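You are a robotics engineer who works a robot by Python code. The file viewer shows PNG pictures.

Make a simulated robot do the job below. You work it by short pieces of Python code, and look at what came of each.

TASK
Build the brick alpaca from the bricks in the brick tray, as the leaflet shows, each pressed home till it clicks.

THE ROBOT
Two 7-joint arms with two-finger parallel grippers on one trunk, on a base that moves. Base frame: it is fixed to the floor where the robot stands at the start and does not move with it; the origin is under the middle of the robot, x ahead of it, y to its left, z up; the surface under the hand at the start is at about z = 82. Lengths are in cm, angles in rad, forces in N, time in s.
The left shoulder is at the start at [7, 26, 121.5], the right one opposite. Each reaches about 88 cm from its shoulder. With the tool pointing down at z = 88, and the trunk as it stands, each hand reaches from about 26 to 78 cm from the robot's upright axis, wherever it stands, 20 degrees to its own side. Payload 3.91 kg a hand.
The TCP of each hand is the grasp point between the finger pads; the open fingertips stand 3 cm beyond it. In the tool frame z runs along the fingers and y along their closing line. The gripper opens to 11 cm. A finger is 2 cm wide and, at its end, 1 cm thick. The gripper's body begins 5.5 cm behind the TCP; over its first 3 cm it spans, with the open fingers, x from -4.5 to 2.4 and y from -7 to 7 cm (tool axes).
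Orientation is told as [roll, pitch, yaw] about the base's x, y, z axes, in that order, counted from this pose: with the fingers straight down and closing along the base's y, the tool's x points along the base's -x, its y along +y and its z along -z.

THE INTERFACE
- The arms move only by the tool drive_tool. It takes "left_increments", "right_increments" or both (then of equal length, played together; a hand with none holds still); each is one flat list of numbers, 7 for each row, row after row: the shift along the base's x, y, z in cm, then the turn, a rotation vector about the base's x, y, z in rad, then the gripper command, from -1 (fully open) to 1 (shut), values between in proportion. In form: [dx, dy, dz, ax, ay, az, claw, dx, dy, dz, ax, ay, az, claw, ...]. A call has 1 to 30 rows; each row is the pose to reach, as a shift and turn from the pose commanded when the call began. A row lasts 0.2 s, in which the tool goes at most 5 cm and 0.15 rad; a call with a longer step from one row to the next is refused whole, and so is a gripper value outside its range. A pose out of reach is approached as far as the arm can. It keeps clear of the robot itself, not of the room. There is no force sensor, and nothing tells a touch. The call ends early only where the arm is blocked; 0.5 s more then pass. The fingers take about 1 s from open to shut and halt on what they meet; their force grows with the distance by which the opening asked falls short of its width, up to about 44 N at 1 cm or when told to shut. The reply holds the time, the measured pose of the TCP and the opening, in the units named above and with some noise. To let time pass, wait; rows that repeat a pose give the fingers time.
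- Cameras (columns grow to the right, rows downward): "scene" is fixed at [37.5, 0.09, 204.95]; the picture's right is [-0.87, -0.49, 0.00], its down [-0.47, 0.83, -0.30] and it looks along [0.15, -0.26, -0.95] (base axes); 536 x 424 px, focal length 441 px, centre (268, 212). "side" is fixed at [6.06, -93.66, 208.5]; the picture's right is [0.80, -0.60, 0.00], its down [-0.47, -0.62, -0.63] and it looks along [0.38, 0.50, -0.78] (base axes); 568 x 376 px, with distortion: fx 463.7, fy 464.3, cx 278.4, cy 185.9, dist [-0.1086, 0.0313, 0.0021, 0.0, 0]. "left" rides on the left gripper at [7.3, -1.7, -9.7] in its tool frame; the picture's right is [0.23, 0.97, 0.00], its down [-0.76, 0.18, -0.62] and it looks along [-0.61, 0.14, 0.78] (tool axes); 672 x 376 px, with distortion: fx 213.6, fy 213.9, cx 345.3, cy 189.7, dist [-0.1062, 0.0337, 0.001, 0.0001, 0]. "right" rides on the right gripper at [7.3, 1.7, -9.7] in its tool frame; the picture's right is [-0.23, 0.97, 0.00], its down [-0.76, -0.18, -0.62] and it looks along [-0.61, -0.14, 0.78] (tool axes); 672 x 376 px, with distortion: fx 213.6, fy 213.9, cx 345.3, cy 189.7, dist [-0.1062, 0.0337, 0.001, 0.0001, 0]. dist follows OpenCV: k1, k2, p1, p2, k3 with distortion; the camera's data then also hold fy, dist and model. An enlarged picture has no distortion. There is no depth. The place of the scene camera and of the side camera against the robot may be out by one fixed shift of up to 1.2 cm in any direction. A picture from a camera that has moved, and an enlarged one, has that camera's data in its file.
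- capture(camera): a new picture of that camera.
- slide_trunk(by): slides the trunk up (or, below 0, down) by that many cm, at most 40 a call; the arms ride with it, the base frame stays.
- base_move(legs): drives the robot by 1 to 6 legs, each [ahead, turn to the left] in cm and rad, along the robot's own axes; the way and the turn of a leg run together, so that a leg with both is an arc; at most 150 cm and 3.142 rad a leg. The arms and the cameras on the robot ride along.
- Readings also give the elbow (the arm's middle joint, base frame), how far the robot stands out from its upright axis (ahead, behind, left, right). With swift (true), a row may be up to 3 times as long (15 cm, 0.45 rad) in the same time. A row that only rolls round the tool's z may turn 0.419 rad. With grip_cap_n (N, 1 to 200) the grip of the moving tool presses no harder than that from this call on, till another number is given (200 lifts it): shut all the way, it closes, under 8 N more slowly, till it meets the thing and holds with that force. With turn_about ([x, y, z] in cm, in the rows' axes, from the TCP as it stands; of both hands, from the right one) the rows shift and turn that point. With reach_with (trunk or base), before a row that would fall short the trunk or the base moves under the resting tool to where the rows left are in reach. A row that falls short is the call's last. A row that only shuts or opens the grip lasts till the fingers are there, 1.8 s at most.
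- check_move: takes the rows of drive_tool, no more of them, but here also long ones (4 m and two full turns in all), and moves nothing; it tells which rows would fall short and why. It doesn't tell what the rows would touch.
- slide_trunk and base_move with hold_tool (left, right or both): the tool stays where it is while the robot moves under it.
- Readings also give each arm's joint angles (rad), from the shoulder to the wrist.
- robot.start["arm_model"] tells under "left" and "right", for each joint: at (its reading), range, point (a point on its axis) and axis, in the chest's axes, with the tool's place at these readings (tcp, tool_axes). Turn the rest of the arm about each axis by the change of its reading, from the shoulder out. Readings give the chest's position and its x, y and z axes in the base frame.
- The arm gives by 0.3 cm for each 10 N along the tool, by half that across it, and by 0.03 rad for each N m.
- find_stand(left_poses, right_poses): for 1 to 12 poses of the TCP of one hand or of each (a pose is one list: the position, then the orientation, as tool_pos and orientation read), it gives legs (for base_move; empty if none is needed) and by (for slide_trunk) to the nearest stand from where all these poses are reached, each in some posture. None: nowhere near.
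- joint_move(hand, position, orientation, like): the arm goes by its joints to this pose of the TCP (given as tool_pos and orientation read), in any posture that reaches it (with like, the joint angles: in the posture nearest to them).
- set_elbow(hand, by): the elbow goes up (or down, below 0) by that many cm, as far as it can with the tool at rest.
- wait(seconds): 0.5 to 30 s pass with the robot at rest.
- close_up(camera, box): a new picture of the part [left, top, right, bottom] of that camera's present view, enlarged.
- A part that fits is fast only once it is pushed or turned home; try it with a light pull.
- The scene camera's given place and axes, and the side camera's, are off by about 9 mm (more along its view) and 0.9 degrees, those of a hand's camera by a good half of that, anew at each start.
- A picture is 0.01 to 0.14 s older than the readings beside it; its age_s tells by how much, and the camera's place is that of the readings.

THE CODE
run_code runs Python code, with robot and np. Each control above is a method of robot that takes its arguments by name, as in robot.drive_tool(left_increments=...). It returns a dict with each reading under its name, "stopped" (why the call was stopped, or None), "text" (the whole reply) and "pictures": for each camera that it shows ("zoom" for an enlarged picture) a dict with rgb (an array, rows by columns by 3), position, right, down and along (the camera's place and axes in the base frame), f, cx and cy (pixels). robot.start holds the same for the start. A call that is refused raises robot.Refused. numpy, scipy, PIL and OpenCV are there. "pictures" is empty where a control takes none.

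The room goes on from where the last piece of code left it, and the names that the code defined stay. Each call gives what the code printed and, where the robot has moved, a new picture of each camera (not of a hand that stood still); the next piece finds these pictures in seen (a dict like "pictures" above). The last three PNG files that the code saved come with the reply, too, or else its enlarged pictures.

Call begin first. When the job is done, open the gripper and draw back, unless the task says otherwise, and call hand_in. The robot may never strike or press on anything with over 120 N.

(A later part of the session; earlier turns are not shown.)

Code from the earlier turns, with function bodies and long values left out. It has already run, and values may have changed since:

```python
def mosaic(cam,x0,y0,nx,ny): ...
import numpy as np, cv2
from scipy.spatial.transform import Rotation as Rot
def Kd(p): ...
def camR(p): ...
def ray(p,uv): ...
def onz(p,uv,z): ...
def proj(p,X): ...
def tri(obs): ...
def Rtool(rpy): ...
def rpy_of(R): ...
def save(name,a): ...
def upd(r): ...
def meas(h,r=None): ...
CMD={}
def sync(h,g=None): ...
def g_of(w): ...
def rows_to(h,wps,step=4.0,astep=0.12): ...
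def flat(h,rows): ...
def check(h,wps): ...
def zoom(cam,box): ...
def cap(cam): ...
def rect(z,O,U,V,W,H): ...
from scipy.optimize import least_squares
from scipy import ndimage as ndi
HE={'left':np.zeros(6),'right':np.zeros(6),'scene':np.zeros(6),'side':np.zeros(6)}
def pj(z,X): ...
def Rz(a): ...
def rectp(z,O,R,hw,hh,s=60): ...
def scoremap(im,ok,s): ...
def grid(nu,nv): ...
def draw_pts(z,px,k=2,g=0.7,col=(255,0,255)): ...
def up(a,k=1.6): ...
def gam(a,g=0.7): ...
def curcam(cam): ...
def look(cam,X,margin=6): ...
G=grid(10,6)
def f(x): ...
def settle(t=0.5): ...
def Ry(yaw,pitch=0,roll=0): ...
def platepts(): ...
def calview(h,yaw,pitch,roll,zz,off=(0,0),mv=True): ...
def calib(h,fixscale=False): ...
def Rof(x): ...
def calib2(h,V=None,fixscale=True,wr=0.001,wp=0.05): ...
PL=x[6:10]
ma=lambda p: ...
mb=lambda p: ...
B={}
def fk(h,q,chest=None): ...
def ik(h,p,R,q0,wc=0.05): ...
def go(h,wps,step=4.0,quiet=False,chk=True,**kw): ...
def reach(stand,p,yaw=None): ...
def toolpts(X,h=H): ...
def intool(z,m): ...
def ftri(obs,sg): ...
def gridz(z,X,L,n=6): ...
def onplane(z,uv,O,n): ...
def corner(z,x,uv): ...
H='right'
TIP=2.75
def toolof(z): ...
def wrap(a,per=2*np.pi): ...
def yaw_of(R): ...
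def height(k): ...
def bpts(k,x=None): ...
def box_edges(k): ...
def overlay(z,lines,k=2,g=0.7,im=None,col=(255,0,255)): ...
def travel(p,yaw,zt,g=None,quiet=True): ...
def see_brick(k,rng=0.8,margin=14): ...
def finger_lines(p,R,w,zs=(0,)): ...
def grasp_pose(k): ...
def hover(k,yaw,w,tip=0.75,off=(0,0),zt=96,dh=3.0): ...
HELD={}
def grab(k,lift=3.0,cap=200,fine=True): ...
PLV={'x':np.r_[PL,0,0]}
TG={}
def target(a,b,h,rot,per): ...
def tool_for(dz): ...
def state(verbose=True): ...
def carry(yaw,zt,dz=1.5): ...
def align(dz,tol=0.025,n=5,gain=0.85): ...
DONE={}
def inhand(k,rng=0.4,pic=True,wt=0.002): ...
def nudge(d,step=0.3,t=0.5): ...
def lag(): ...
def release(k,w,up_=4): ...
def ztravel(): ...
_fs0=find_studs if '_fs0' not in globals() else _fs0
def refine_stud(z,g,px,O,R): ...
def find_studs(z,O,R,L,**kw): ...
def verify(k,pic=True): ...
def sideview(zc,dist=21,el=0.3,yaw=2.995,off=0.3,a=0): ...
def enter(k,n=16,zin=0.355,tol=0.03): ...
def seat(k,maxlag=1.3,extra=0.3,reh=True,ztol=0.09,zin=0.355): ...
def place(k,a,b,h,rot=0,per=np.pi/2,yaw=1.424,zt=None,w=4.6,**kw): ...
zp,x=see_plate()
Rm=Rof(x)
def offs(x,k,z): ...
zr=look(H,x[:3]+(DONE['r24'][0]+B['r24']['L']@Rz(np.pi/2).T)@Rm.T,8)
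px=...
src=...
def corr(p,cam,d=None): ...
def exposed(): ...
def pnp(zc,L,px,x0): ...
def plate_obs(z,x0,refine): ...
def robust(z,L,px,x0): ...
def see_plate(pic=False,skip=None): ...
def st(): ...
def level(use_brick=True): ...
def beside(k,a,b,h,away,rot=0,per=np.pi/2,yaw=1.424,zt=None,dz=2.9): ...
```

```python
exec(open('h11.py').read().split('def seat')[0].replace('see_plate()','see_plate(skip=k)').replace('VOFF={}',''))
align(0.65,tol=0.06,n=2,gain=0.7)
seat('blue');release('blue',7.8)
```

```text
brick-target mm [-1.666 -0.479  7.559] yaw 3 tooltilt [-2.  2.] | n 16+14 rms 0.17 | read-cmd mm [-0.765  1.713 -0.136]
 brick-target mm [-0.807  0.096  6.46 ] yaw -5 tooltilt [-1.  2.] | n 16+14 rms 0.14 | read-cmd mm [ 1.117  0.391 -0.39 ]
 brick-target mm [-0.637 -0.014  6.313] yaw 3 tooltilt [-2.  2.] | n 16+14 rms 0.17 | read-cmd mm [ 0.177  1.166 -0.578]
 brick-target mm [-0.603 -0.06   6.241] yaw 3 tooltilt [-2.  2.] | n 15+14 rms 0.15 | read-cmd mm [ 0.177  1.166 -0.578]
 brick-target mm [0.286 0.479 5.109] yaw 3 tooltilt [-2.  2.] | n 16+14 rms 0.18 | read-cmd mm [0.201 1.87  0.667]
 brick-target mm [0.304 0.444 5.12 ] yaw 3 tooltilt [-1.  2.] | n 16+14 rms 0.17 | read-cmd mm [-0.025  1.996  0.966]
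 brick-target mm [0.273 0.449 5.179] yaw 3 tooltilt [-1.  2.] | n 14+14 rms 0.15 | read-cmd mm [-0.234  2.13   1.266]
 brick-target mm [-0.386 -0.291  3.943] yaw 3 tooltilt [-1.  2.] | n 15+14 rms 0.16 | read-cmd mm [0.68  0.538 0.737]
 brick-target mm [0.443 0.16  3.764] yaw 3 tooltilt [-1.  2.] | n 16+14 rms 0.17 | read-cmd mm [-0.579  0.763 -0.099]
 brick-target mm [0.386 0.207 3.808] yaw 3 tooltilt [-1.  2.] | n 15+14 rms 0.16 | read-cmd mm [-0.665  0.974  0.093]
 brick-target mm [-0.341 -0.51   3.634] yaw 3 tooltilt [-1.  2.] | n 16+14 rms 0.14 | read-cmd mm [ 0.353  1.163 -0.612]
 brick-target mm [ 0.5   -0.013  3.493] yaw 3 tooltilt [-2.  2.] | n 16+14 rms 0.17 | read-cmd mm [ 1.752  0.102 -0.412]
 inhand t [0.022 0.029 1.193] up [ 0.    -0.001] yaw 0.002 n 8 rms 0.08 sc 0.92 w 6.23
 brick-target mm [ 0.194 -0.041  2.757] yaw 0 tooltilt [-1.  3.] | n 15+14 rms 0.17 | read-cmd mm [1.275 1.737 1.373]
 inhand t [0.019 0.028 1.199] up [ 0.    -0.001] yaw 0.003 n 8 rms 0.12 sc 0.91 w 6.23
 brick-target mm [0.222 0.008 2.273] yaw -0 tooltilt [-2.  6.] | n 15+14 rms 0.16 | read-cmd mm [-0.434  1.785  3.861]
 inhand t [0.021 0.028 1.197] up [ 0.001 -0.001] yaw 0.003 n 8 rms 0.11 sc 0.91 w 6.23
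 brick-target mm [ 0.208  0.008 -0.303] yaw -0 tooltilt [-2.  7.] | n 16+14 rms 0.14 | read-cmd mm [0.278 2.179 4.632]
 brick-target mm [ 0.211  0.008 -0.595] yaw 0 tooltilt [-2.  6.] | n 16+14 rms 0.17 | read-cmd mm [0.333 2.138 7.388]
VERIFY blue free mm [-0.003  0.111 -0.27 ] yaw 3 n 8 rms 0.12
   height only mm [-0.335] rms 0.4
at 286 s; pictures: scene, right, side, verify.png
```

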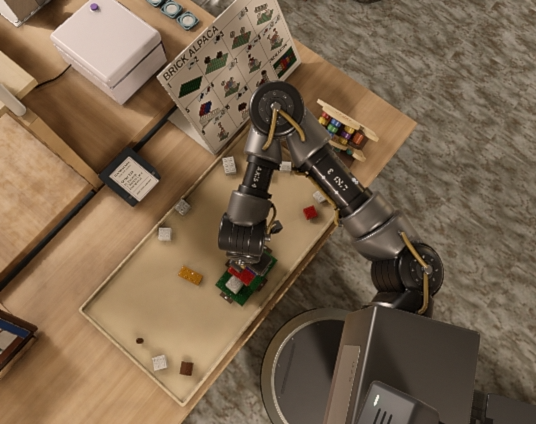

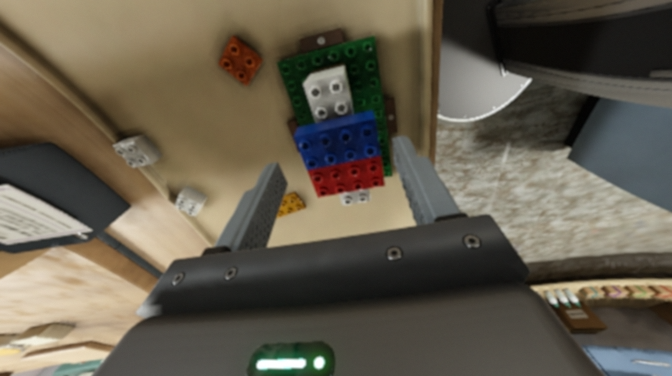

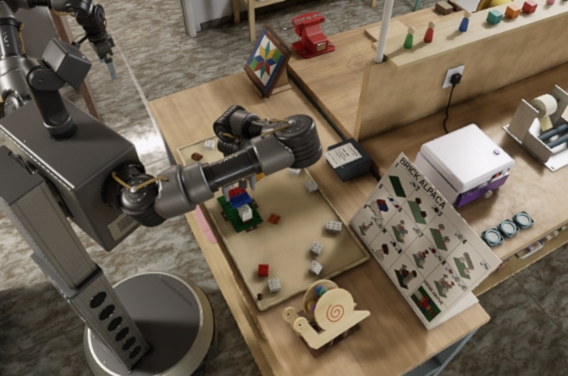

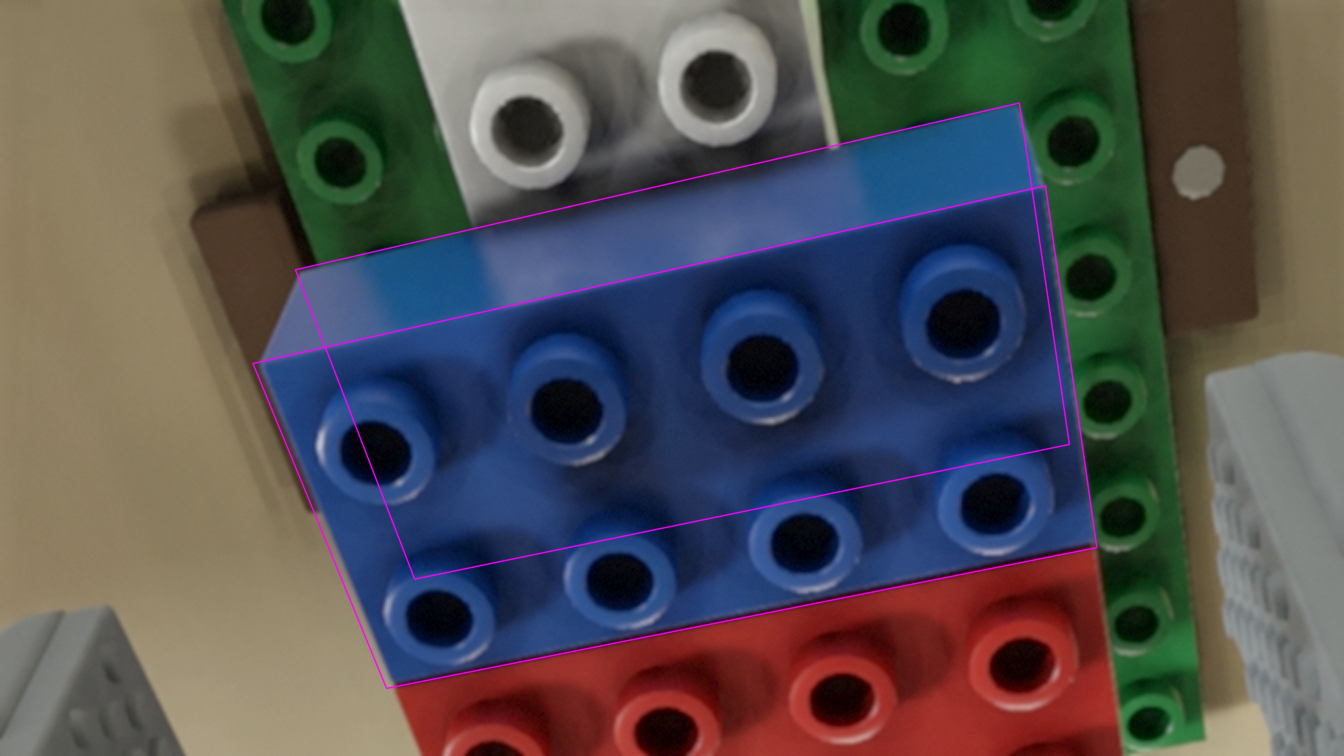

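```python
z=hover('wA',1.957,4.4,zt=ztravel())
grab('wA',lift=4)
beside('wA',4.8,0,7.68,[0.2,0])
align(0.65,tol=0.06,n=2,gain=0.7)
seat('wA',zin=0.34);release('wA',4.4)
```

```text
wA seen [ 60.598 -40.413  85.101  -2.752] d [-0.108  0.034  0.151  0.003] n 4 rms 0.16 score 0.92
joints [1.841, 1.23, -2.201, 1.798, -1.187, 0.003, 0.405]
wA seen [ 60.744 -40.326  84.928  -2.751] d [ 0.146  0.087 -0.173  0.001] n 4 rms 0.36 score 0.8
 grasp err [ 0.086 -0.088 -0.067] 0.003
wA seen [ 60.689 -40.361  84.94   -2.754] d [-0.055 -0.035  0.011 -0.003] n 4 rms 0.49 score 0.81
 before grip t [-0.02  -0.01   1.208]
 inhand t [-0.054  0.027  1.188] up [ 0.004 -0.001] yaw -0.001 n 4 rms 0.53 sc 0.84 w 3.05
 inhand t [-0.059  0.026  1.196] up [0.004 0.   ] yaw 0.005 n 4 rms 0.41 sc 0.87 w 3.05
 brick-target mm [ 1.513 -0.682 28.645] yaw -7 tooltilt [0. 7.] | n 9+18 rms 0.23 | read-cmd mm [-0.454  0.804  0.52 ]
 brick-target mm [-0.424 -0.068 26.062] yaw 2 tooltilt [0. 7.] | n 10+19 rms 0.23 | read-cmd mm [-0.963  1.189  0.63 ]
Traceback (most recent call last):
  File "code48", line 5, in <module>
    align(0.65,tol=0.06,n=2,gain=0.7)
    ~~~~~^^^^^^^^^^^^^^^^^^^^^^^^^^^^
AssertionError: 2
at 304 s; pictures: scene, right, side, hover.png, inhand.png
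```

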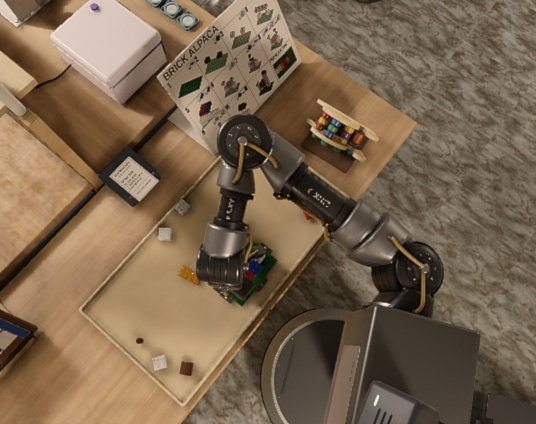

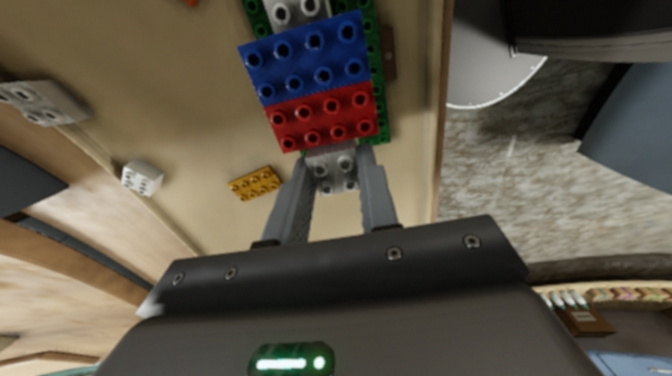

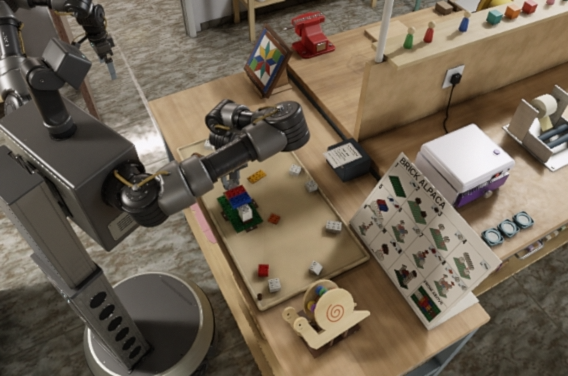

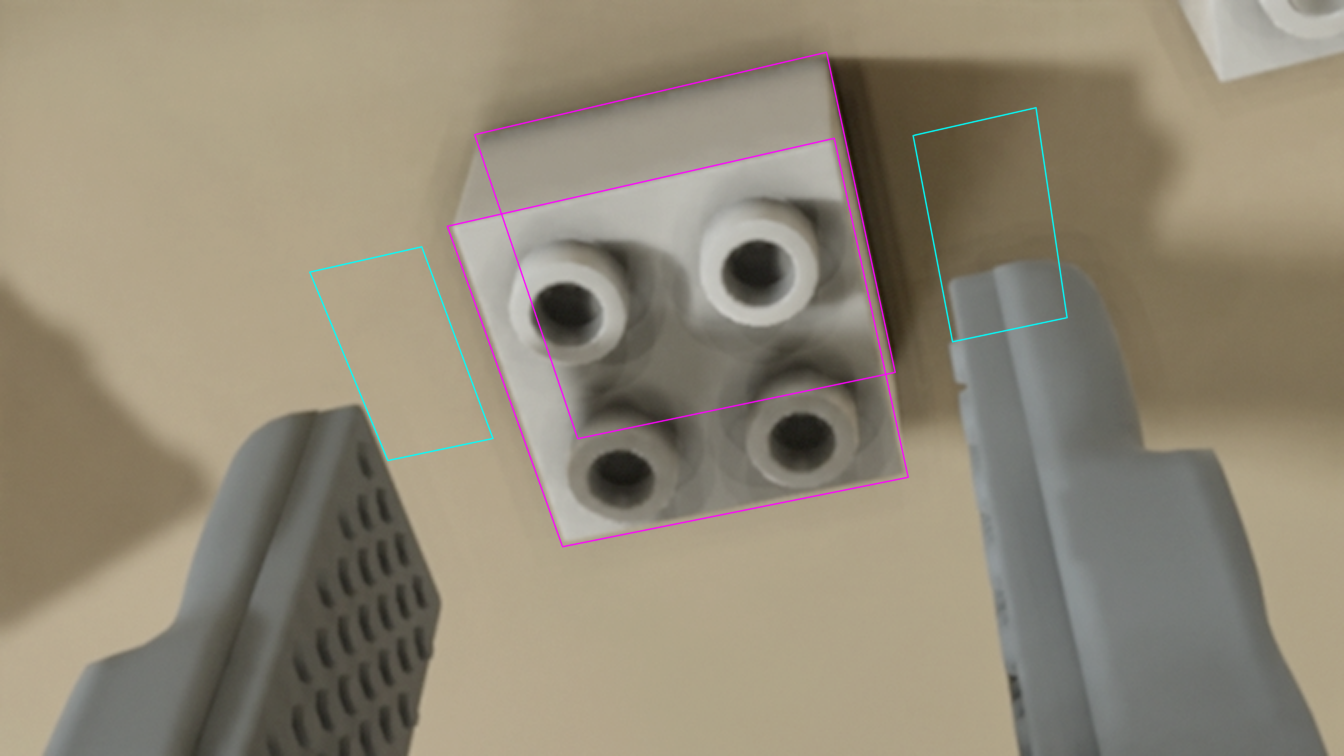

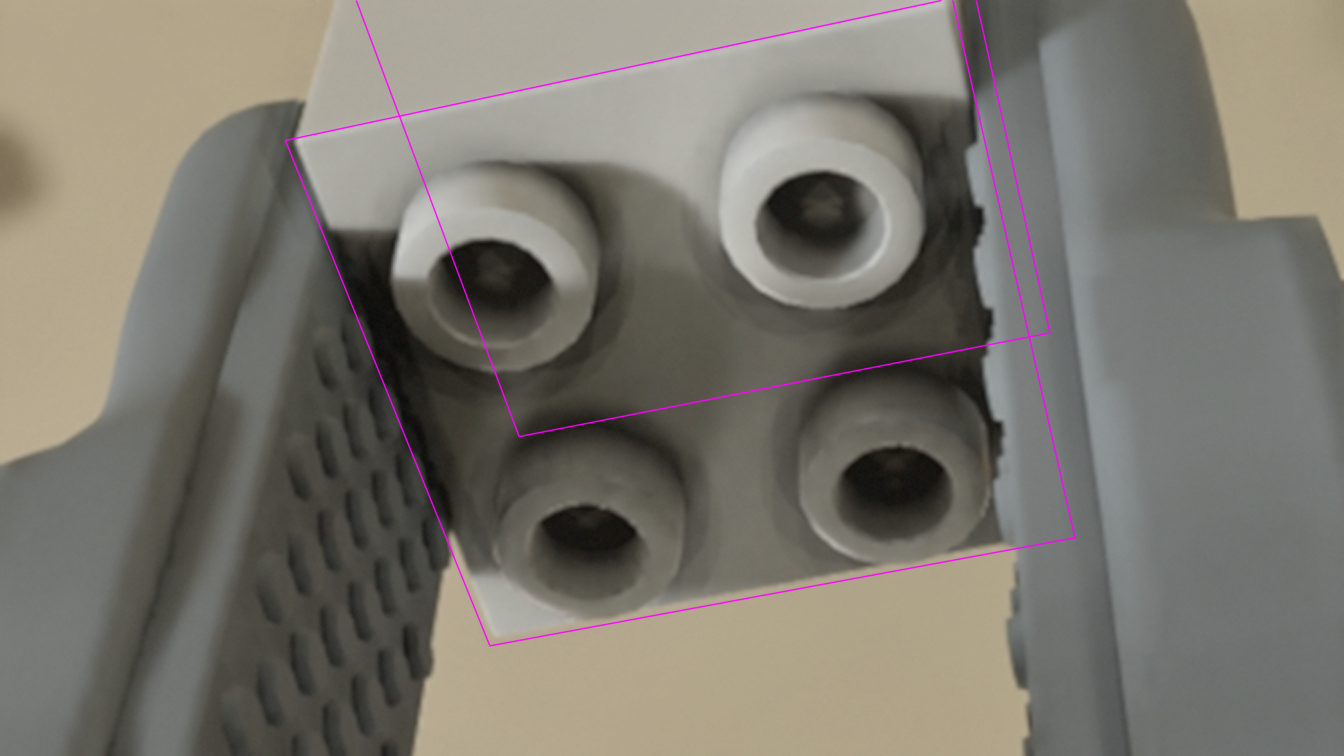

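```python
src=r'''
def see_plate(pic=False,skip=None):
    x0=PLV['x'].copy();x0[4:]=0
    ex=[(k,m) for k,m in exposed() if k!=skip]
    Gm=np.array([not(abs(g[1])<1 and 3.2<abs(g[0])<6.4) for g in G])
    groups=[(np.zeros(3),0,G[Gm],True)]+[(DONE[k][0],DONE[k][1],B[k]['L'][m],False) for k,m in ex]
    A=np.vstack([p+L@Rz(r).T for p,r,L,_ in groups]);X=x0[:3]+A@Rof(x0).T
    uv=proj(curcam(H),X);vis=(uv[:,1]>6)&(uv[:,1]<235)&(uv[:,0]>6)&(uv[:,0]<666)
    z=look(H,X[vis],8)
    a=np.linspace(0,2*np.pi,16,endpoint=False);ring=np.c_[np.cos(a),np.sin(a),0*a]*0.40
    def collect(x,loc,thr):
        Ls=[];Ps=[]
        for p,r,L,green in groups:
            O=x[:3]+Rof(x)@p;R=Rof(x)@Rz(r)
            idx,px,ss=(_fs0 if green else find_studs)(z,O,R,L,rng=0.02,arng=0,thr=thr,loc=loc)
            for i,q in zip(idx,px):
                Xi=O+R@L[i];w=np.round(pj(z,Xi+ring)-pj(z,Xi)+q).astype(int)
                c=z['rgb'][np.clip(w[:,1],0,z['rgb'].shape[0]-1),np.clip(w[:,0],0,z['rgb'].shape[1]-1)].astype(float)
                gr=((c[:,1]>1.15*c[:,0])&(c[:,1]>1.05*c[:,2])).mean()
                if (gr>0.8 if green else gr<0.3): Ls.append(p+Rz(r)@L[i]);Ps.append(q)
        return np.array(Ls),np.array(Ps)
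    L,px=collect(x0,0.45,0.8)
    assert len(L)>=6,len(L)
    def g(x): return np.r_[(pj(z,x[:3]+L@Rof(x).T)-px).ravel(),x[4:6]/0.004*0.25,(x[3]-x0[3])/0.006*0.25,(x[:3]-x0[:3])/0.3*0.25]
    x=x0
    for fs in (2,0.5): x=least_squares(g,x,loss='cauchy',f_scale=fs).x
    L,px=collect(x,0.1,0.8)
    x,e,L,px=robust(z,L,px,x)
    assert len(L)>=7 and e<0.4 and np.abs(x[:3]-np.r_[PL[:3]]).max()<0.6,(len(L),e,x)
    PLV.update(x=x,n=f"{(L[:,2]==0).sum()}+{(L[:,2]>0).sum()}",e=e,z=z)
    if pic: save('plate.png',draw_pts(z,px))
    return z,x
'''
open('h14.py','w').write(src); exec(src)
st();see_plate(True)
align(0.65,tol=0.06,n=2,gain=0.7)
seat('wA',zin=0.34);release('wA',4.4)
```

```text
brick-target mm [ 1.719 -0.031  8.595] yaw 3 tooltilt [1. 6.] | n 4+17 rms 0.25 | read-cmd mm [0.425 0.993 0.032]
 brick-target mm [ 1.71  -0.081  8.59 ] yaw 2 tooltilt [0. 7.] | n 2+16 rms 0.21 | read-cmd mm [0.425 0.993 0.032]
 brick-target mm [ 0.454 -0.296  6.236] yaw 2 tooltilt [2. 5.] | n 1+16 rms 0.19 | read-cmd mm [0.22  1.615 0.201]
 brick-target mm [ 0.484 -0.244  6.166] yaw 2 tooltilt [0. 7.] | n 2+17 rms 0.21 | read-cmd mm [0.22  1.615 0.201]
 brick-target mm [0.112 0.193 4.733] yaw 3 tooltilt [0. 7.] | n 2+17 rms 0.23 | read-cmd mm [-1.647  0.402  0.266]
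 brick-target mm [0.097 0.002 3.512] yaw 1 tooltilt [1. 7.] | n 3+17 rms 0.21 | read-cmd mm [0.118 1.681 0.352]
 brick-target mm [0.085 0.003 3.172] yaw 1 tooltilt [1. 7.] | n 2+17 rms 0.21 | read-cmd mm [0.04 1.77 0.95]
 inhand t [-0.062  0.025  1.202] up [ 0.003 -0.   ] yaw 0.005 n 4 rms 0.41 sc 0.88 w 3.05
 brick-target mm [0.128 0.033 2.767] yaw 0 tooltilt [1. 8.] | n 2+17 rms 0.22 | read-cmd mm [-0.495  2.092  2.656]
 inhand t [-0.063  0.025  1.204] up [0.004 0.   ] yaw 0.005 n 4 rms 0.42 sc 0.88 w 3.05
 brick-target mm [0.145 0.045 2.08 ] yaw -0 tooltilt [0. 9.] | n 3+17 rms 0.22 | read-cmd mm [-0.554  0.713  4.123]
 inhand t [-0.062  0.025  1.201] up [0.003 0.   ] yaw 0.005 n 4 rms 0.41 sc 0.87 w 3.05
 brick-target mm [ 0.117  0.025 -0.286] yaw 0 tooltilt [1. 8.] | n 3+17 rms 0.23 | read-cmd mm [-0.402  1.603  5.513]
 brick-target mm [ 0.134  0.035 -0.243] yaw 0 tooltilt [0. 8.] | n 2+17 rms 0.22 | read-cmd mm [-0.463  1.689  8.51 ]
VERIFY wA free mm [-0.204  0.2    0.472] yaw 3 n 4 rms 0.17
   height only mm [-0.005] rms 0.51
at 316 s; pictures: scene, right, side, plate.png, verify.png
```

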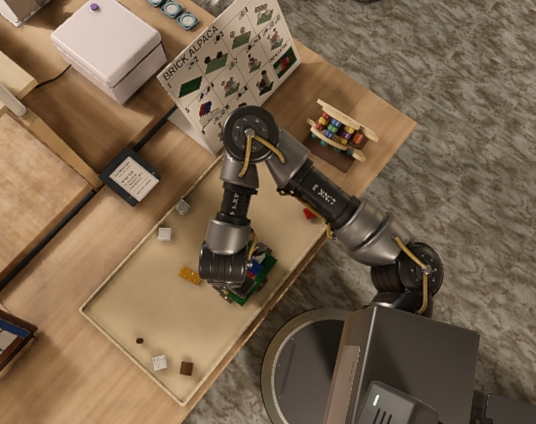

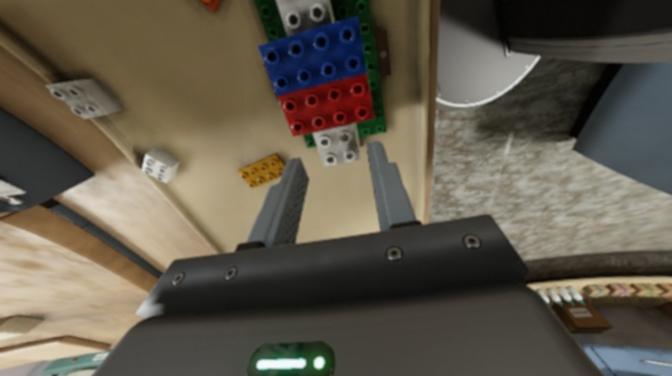

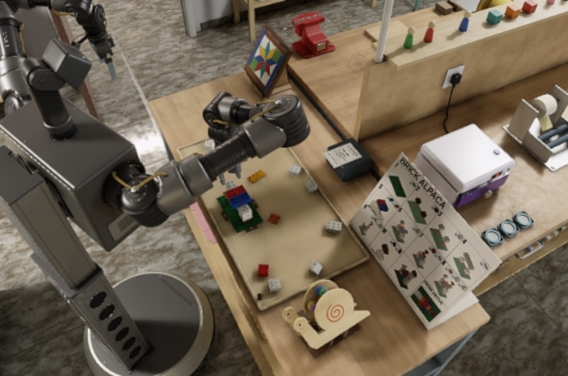

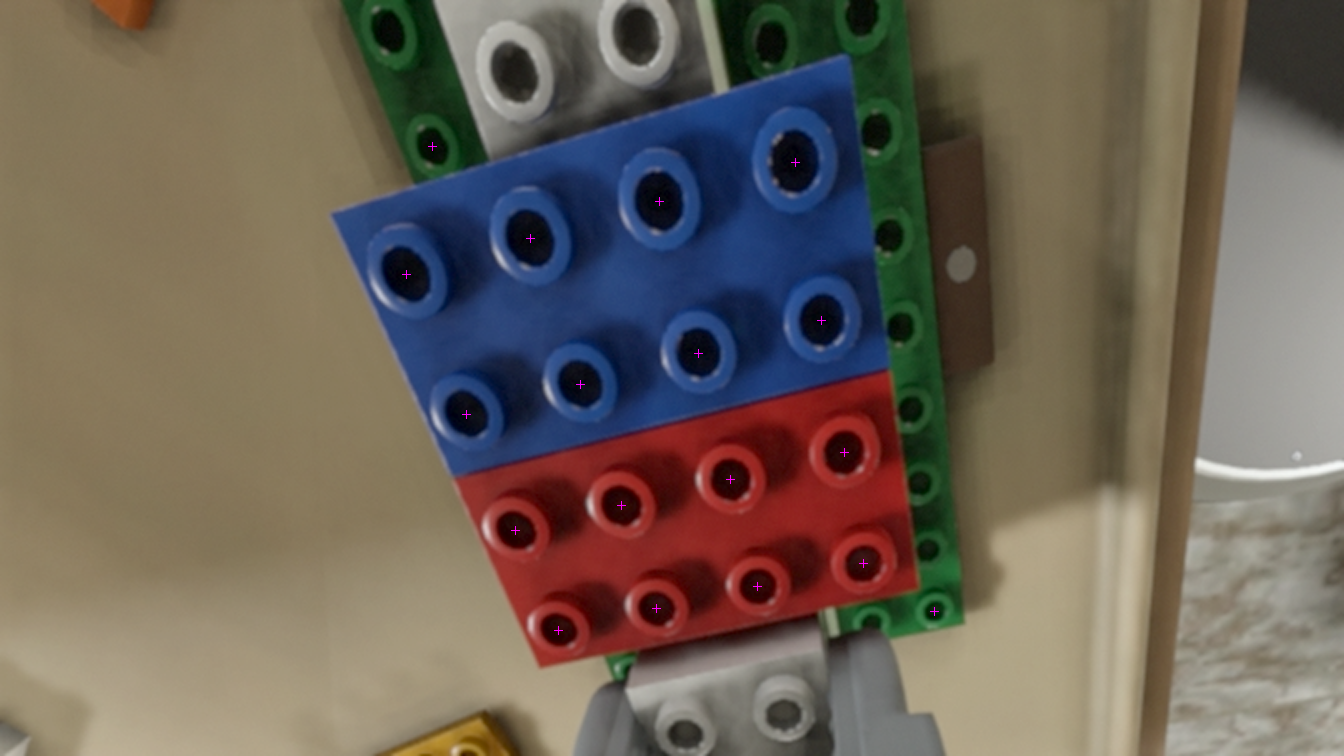

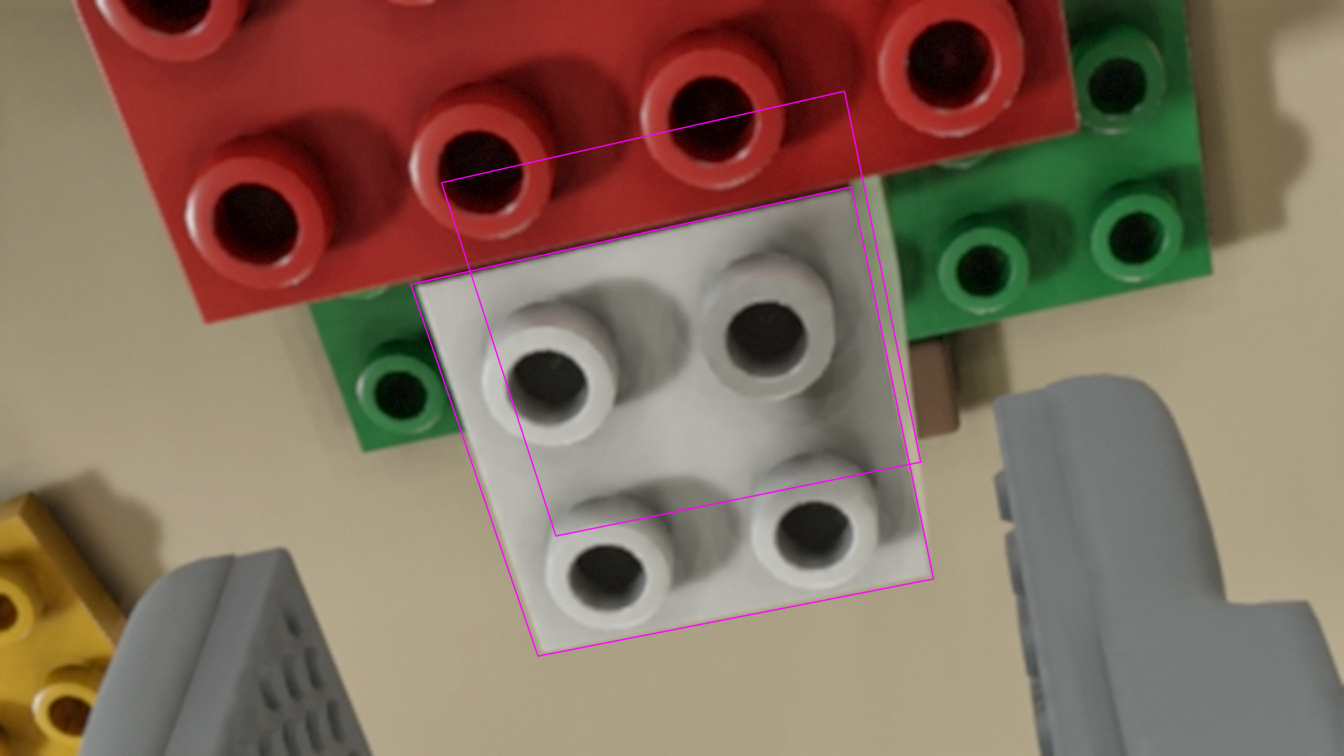

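```python
z=hover('wF',0.773,4.2,zt=ztravel())
```

```text
wF seen [57.876 18.327 85.076 -2.37 ] d [-0.163  0.122  0.126 -0.003] n 4 rms 0.19 score 0.84
joints [1.634, -0.229, -2.023, 1.127, -1.171, 0.25, 2.44]
at 320 s; pictures: scene, right, side, hover.png
```

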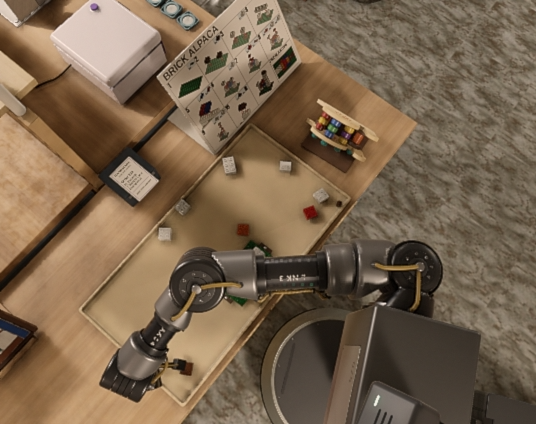

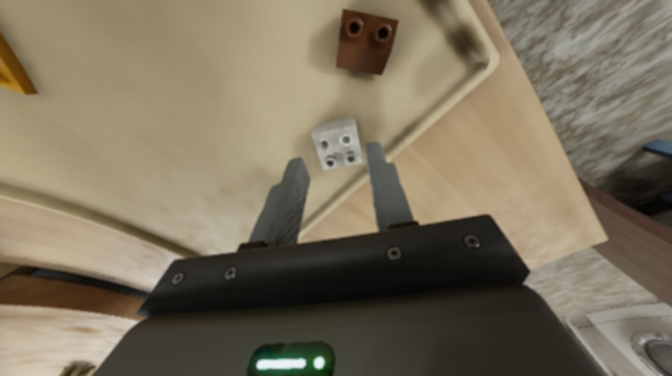

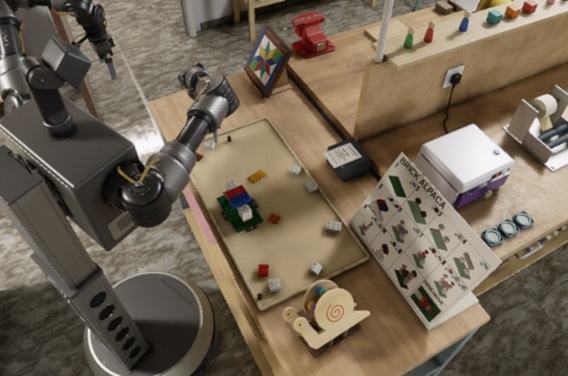

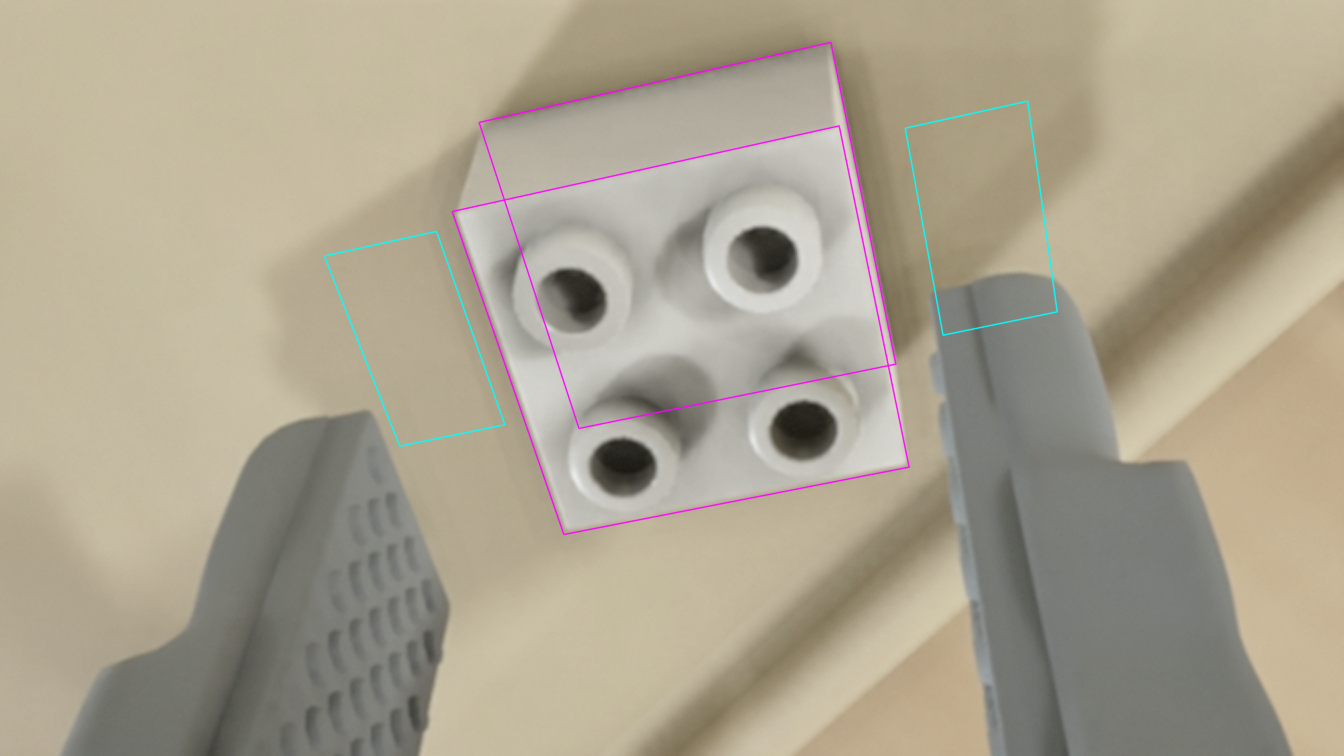

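```python
grab('wF',lift=4)
beside('wF',-4.8,0,7.68,[-0.2,0],yaw=4.566)
align(0.65,tol=0.06,n=2,gain=0.7)
seat('wF',zin=0.34);release('wF',4.4)
```

```text
wF seen [57.753 18.263 85.106 -2.372] d [-0.123 -0.063  0.031 -0.001] n 4 rms 0.44 score 0.79
 grasp err [-0.169 -0.176 -0.015] -0.006
wF seen [57.883 18.303 85.095 -2.371] d [ 0.13   0.039 -0.012  0.001] n 4 rms 0.44 score 0.78
 before grip t [-0.066  0.003  1.195]
 inhand t [-0.072  0.024  1.196] up [ 0.005 -0.001] yaw 0.008 n 4 rms 0.53 sc 0.83 w 3.02
 inhand t [-0.067  0.03   1.204] up [ 0.003 -0.001] yaw 0.005 n 4 rms 0.32 sc 0.87 w 3.02
 brick-target mm [ 0.29   0.188 29.401] yaw 2 tooltilt [-3. -7.] | n 9+17 rms 0.13 | read-cmd mm [-1.32  -1.603  0.052]
 brick-target mm [ 0.571  0.036 26.195] yaw 2 tooltilt [-3. -6.] | n 8+17 rms 0.13 | read-cmd mm [-0.443 -0.258  0.88 ]
 brick-target mm [-1.74   0.263  7.595] yaw 2 tooltilt [-5. -7.] | n 2+16 rms 0.14 | read-cmd mm [-1.124  0.946 -0.237]
 brick-target mm [-0.244 -0.037  6.286] yaw 1 tooltilt [-4. -7.] | n 2+17 rms 0.14 | read-cmd mm [-0.607 -0.307  0.893]
 brick-target mm [-0.268 -0.059  6.341] yaw 1 tooltilt [-3. -7.] | n 2+17 rms 0.13 | read-cmd mm [-0.607 -0.307  0.893]
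 brick-target mm [-0.147 -0.129  5.106] yaw 1 tooltilt [-3. -7.] | n 2+17 rms 0.14 | read-cmd mm [-0.402 -0.623  0.616]
 brick-target mm [-0.054 -0.24   4.037] yaw 1 tooltilt [-3. -7.] | n 2+17 rms 0.14 | read-cmd mm [0.009 0.141 0.258]
 brick-target mm [-0.044  0.132  3.364] yaw -2 tooltilt [-3. -7.] | n 2+17 rms 0.14 | read-cmd mm [0.232 0.408 0.53 ]
 inhand t [-0.066  0.031  1.202] up [ 0.003 -0.001] yaw 0.005 n 4 rms 0.32 sc 0.87 w 3.02
 brick-target mm [-0.045  0.242  2.97 ] yaw -2 tooltilt [-3. -3.] | n 2+17 rms 0.16 | read-cmd mm [-0.261  0.691  2.635]
 inhand t [-0.066  0.031  1.202] up [ 0.003 -0.001] yaw 0.005 n 4 rms 0.3 sc 0.87 w 3.02
 brick-target mm [-0.029  0.296  2.36 ] yaw -2 tooltilt [-3. -2.] | n 2+17 rms 0.13 | read-cmd mm [-0.987  0.397  5.024]
 inhand t [-0.067  0.03   1.204] up [ 0.003 -0.001] yaw 0.005 n 4 rms 0.31 sc 0.87 w 3.02
 brick-target mm [-0.045  0.245 -0.007] yaw -2 tooltilt [-3. -3.] | n 2+17 rms 0.14 | read-cmd mm [ 1.02  -0.664  6.073]
 brick-target mm [-0.03   0.242 -0.052] yaw -2 tooltilt [-3. -3.] | n 2+17 rms 0.13 | read-cmd mm [ 0.988 -0.674  8.987]
VERIFY wF free mm [0.16  0.047 0.076] yaw -1 n 4 rms 0.05
   height only mm [-0.195] rms 0.31
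at 350 s; pictures: scene, right, side, inhand.png, verify.png
```

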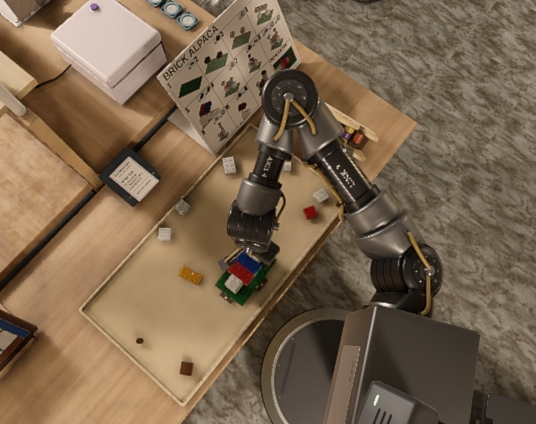

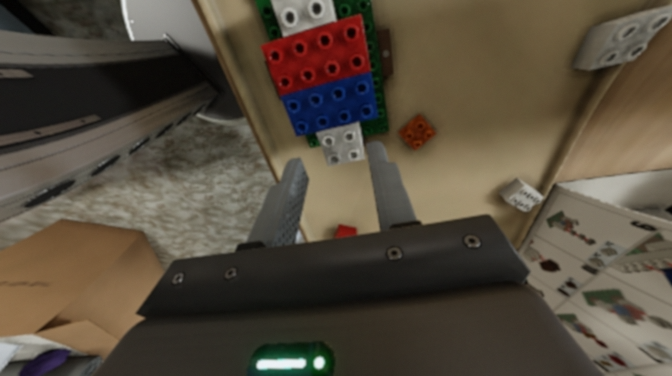

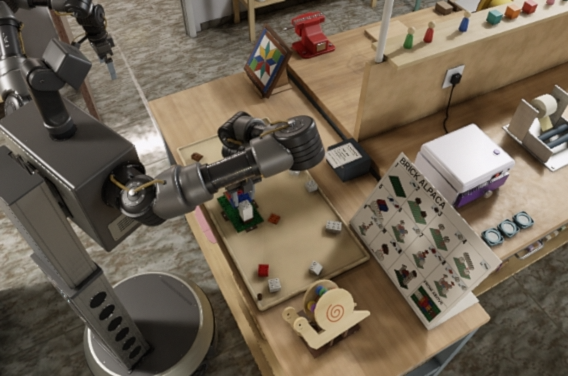

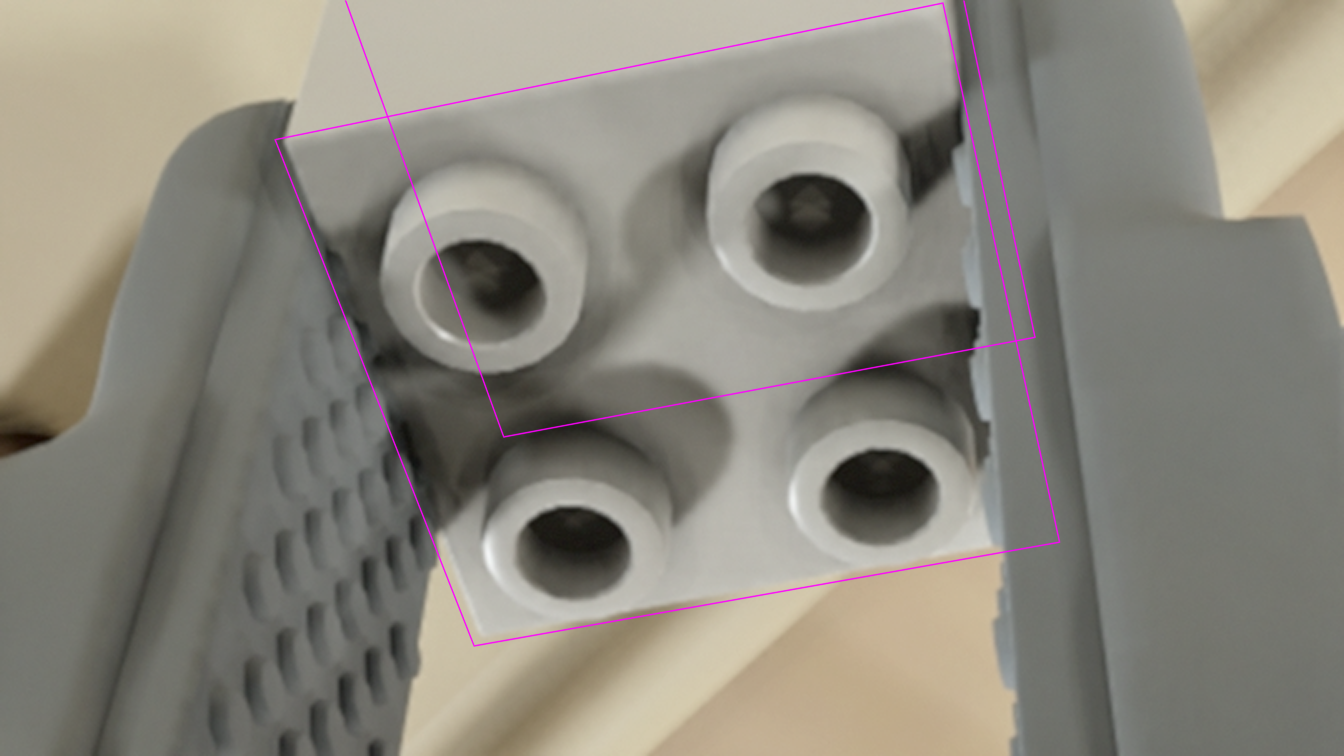

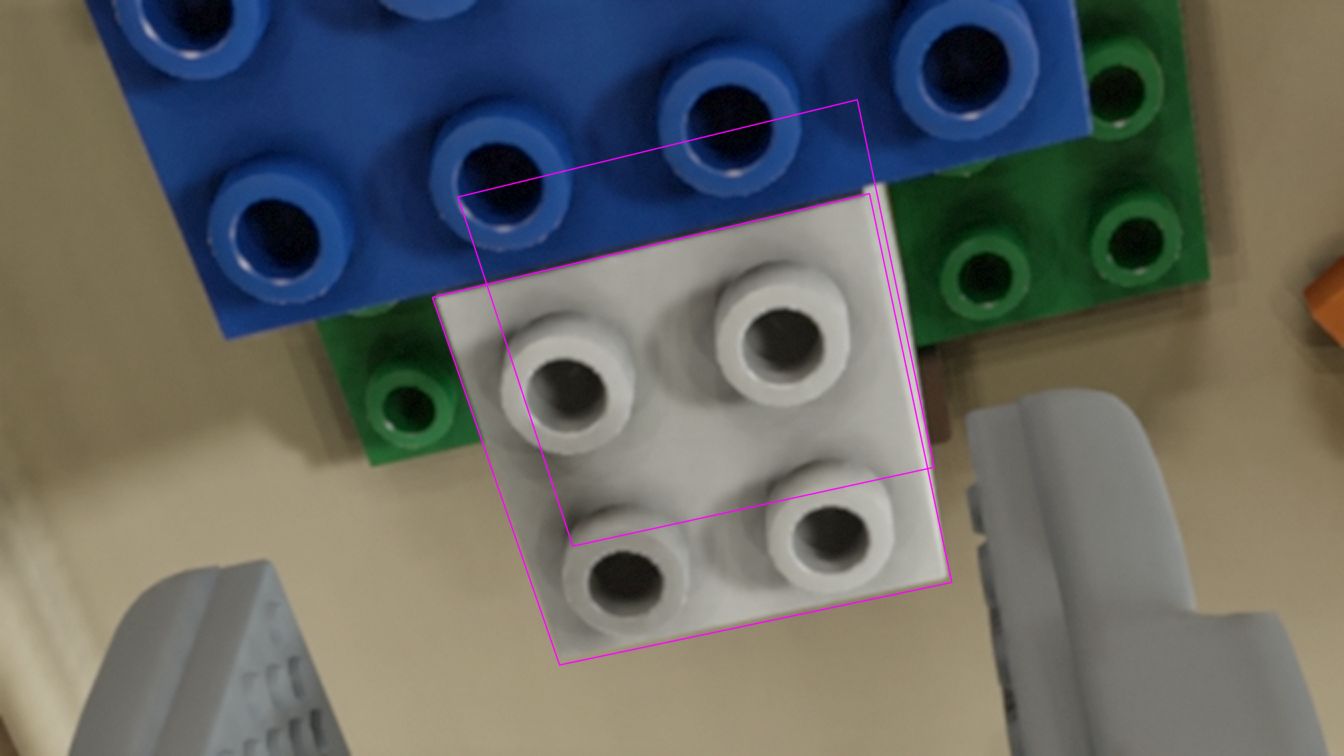

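```python
def toolstate():
    z,x=see_plate();tp,tR=toolof(z);Rm=Rof(x)
    t=Rm.T@(tp+tR[:,2]*TIP-x[:3]);print(f" tip in model {t} lag mm {lag()*10:.1f} n {PLV['n']}")
    return t
def press(a,b,h,push=1.0,w=0,steps=0.25,until=None,start=0.5):
    go(H,dict(g=g_of(w)),quiet=True);settle(0.5)
    t=toolstate()
    for dz in (start+0.5,start):
        nudge(np.array([a,b,h+dz])-t,step=1.0);t=toolstate()
    for i in range(12):
        nudge([0,0,-steps]);t=toolstate()
        if lag()>push: break
    nudge([0,0,lag()+0.3]);go(H,dict(p=CMD[H]['p']+[0,0,4],step=1.5),quiet=True);settle(0.5)
press(-4.8,0,7.68,push=0.5,steps=0.2)
```

```text
tip in model [-4.743  0.313  9.905] lag mm -0.3 n 6+20
 tip in model [-4.805 -0.018  8.625] lag mm -2.0 n 9+19
 tip in model [-4.811 -0.008  8.222] lag mm -0.1 n 9+17
 tip in model [-4.788 -0.019  8.074] lag mm 0.1 n 8+17
 tip in model [-4.833  0.053  7.955] lag mm 0.1 n 6+17
 tip in model [-4.833  0.051  7.951] lag mm 2.1 n 7+17
 tip in model [-4.832  0.051  7.951] lag mm 4.0 n 6+17
 tip in model [-4.834  0.056  7.946] lag mm 6.0 n 5+16
at 362 s; pictures: scene, right, side, 1028_zoom.png, 1032_zoom.png, 1036_zoom.png
```

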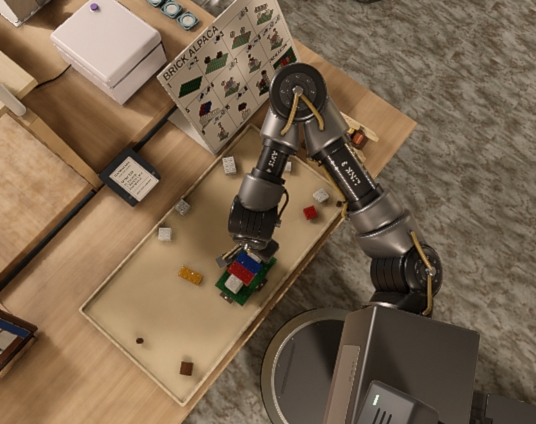

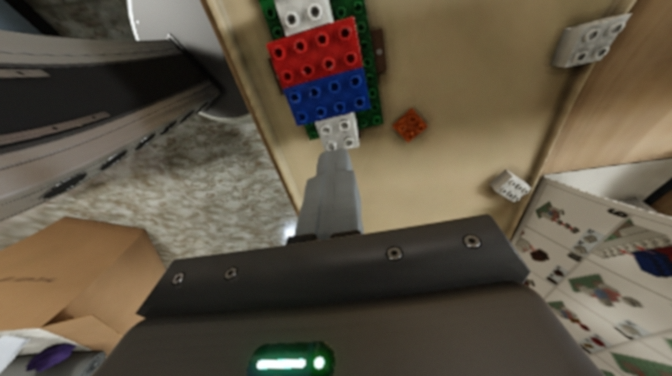

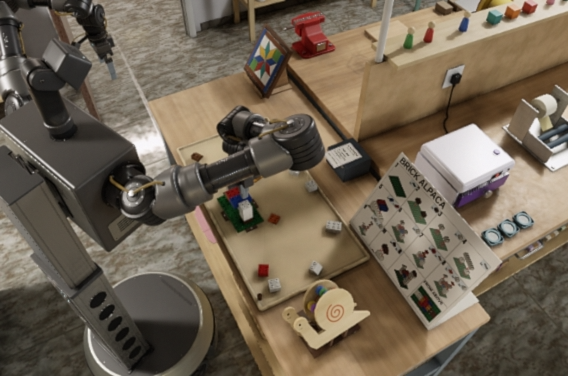

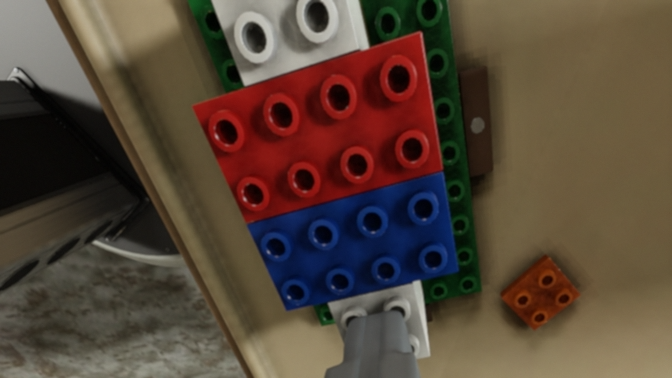

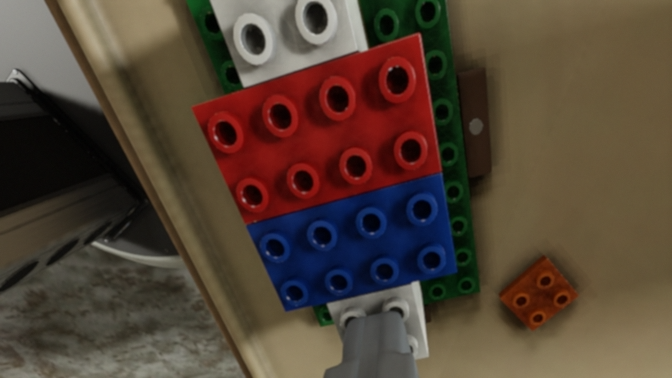

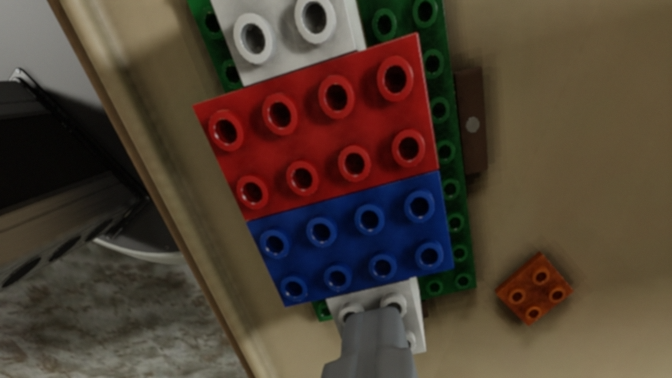

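```python
TIP=3.02
z=hover('ye',3.19,4.6,tip=0.2,zt=ztravel())
grab('ye',lift=4)
inhand('ye',wt=0.05);
```

```text
ye seen [63.072 -4.519 83.693 -3.09 ] d [-0.322  0.156  0.023  0.   ] n 8 rms 0.03 score 0.85
joints [1.716, 0.358, -2.11, 1.662, -1.077, 0.093, -0.084]
ye seen [63.135 -4.5   83.795 -3.088] d [0.063 0.019 0.103 0.001] n 8 rms 0.07 score 0.79
 grasp err [ 0.219 -0.175  0.038] -0.002
ye seen [63.249 -4.63  83.731 -3.09 ] d [ 0.114 -0.13  -0.064 -0.001] n 8 rms 0.16 score 0.79
 before grip t [-0.024 -0.012  2.224]
 inhand t [0.031 0.045 2.221] up [ 0.001 -0.   ] yaw 0.002 n 8 rms 0.11 sc 0.76 w 3.08
 inhand t [0.023 0.036 2.237] up [ 0.004 -0.   ] yaw 0.002 n 8 rms 0.1 sc 0.77 w 3.08
at 373 s; pictures: scene, right, side, hover.png, inhand.png
```

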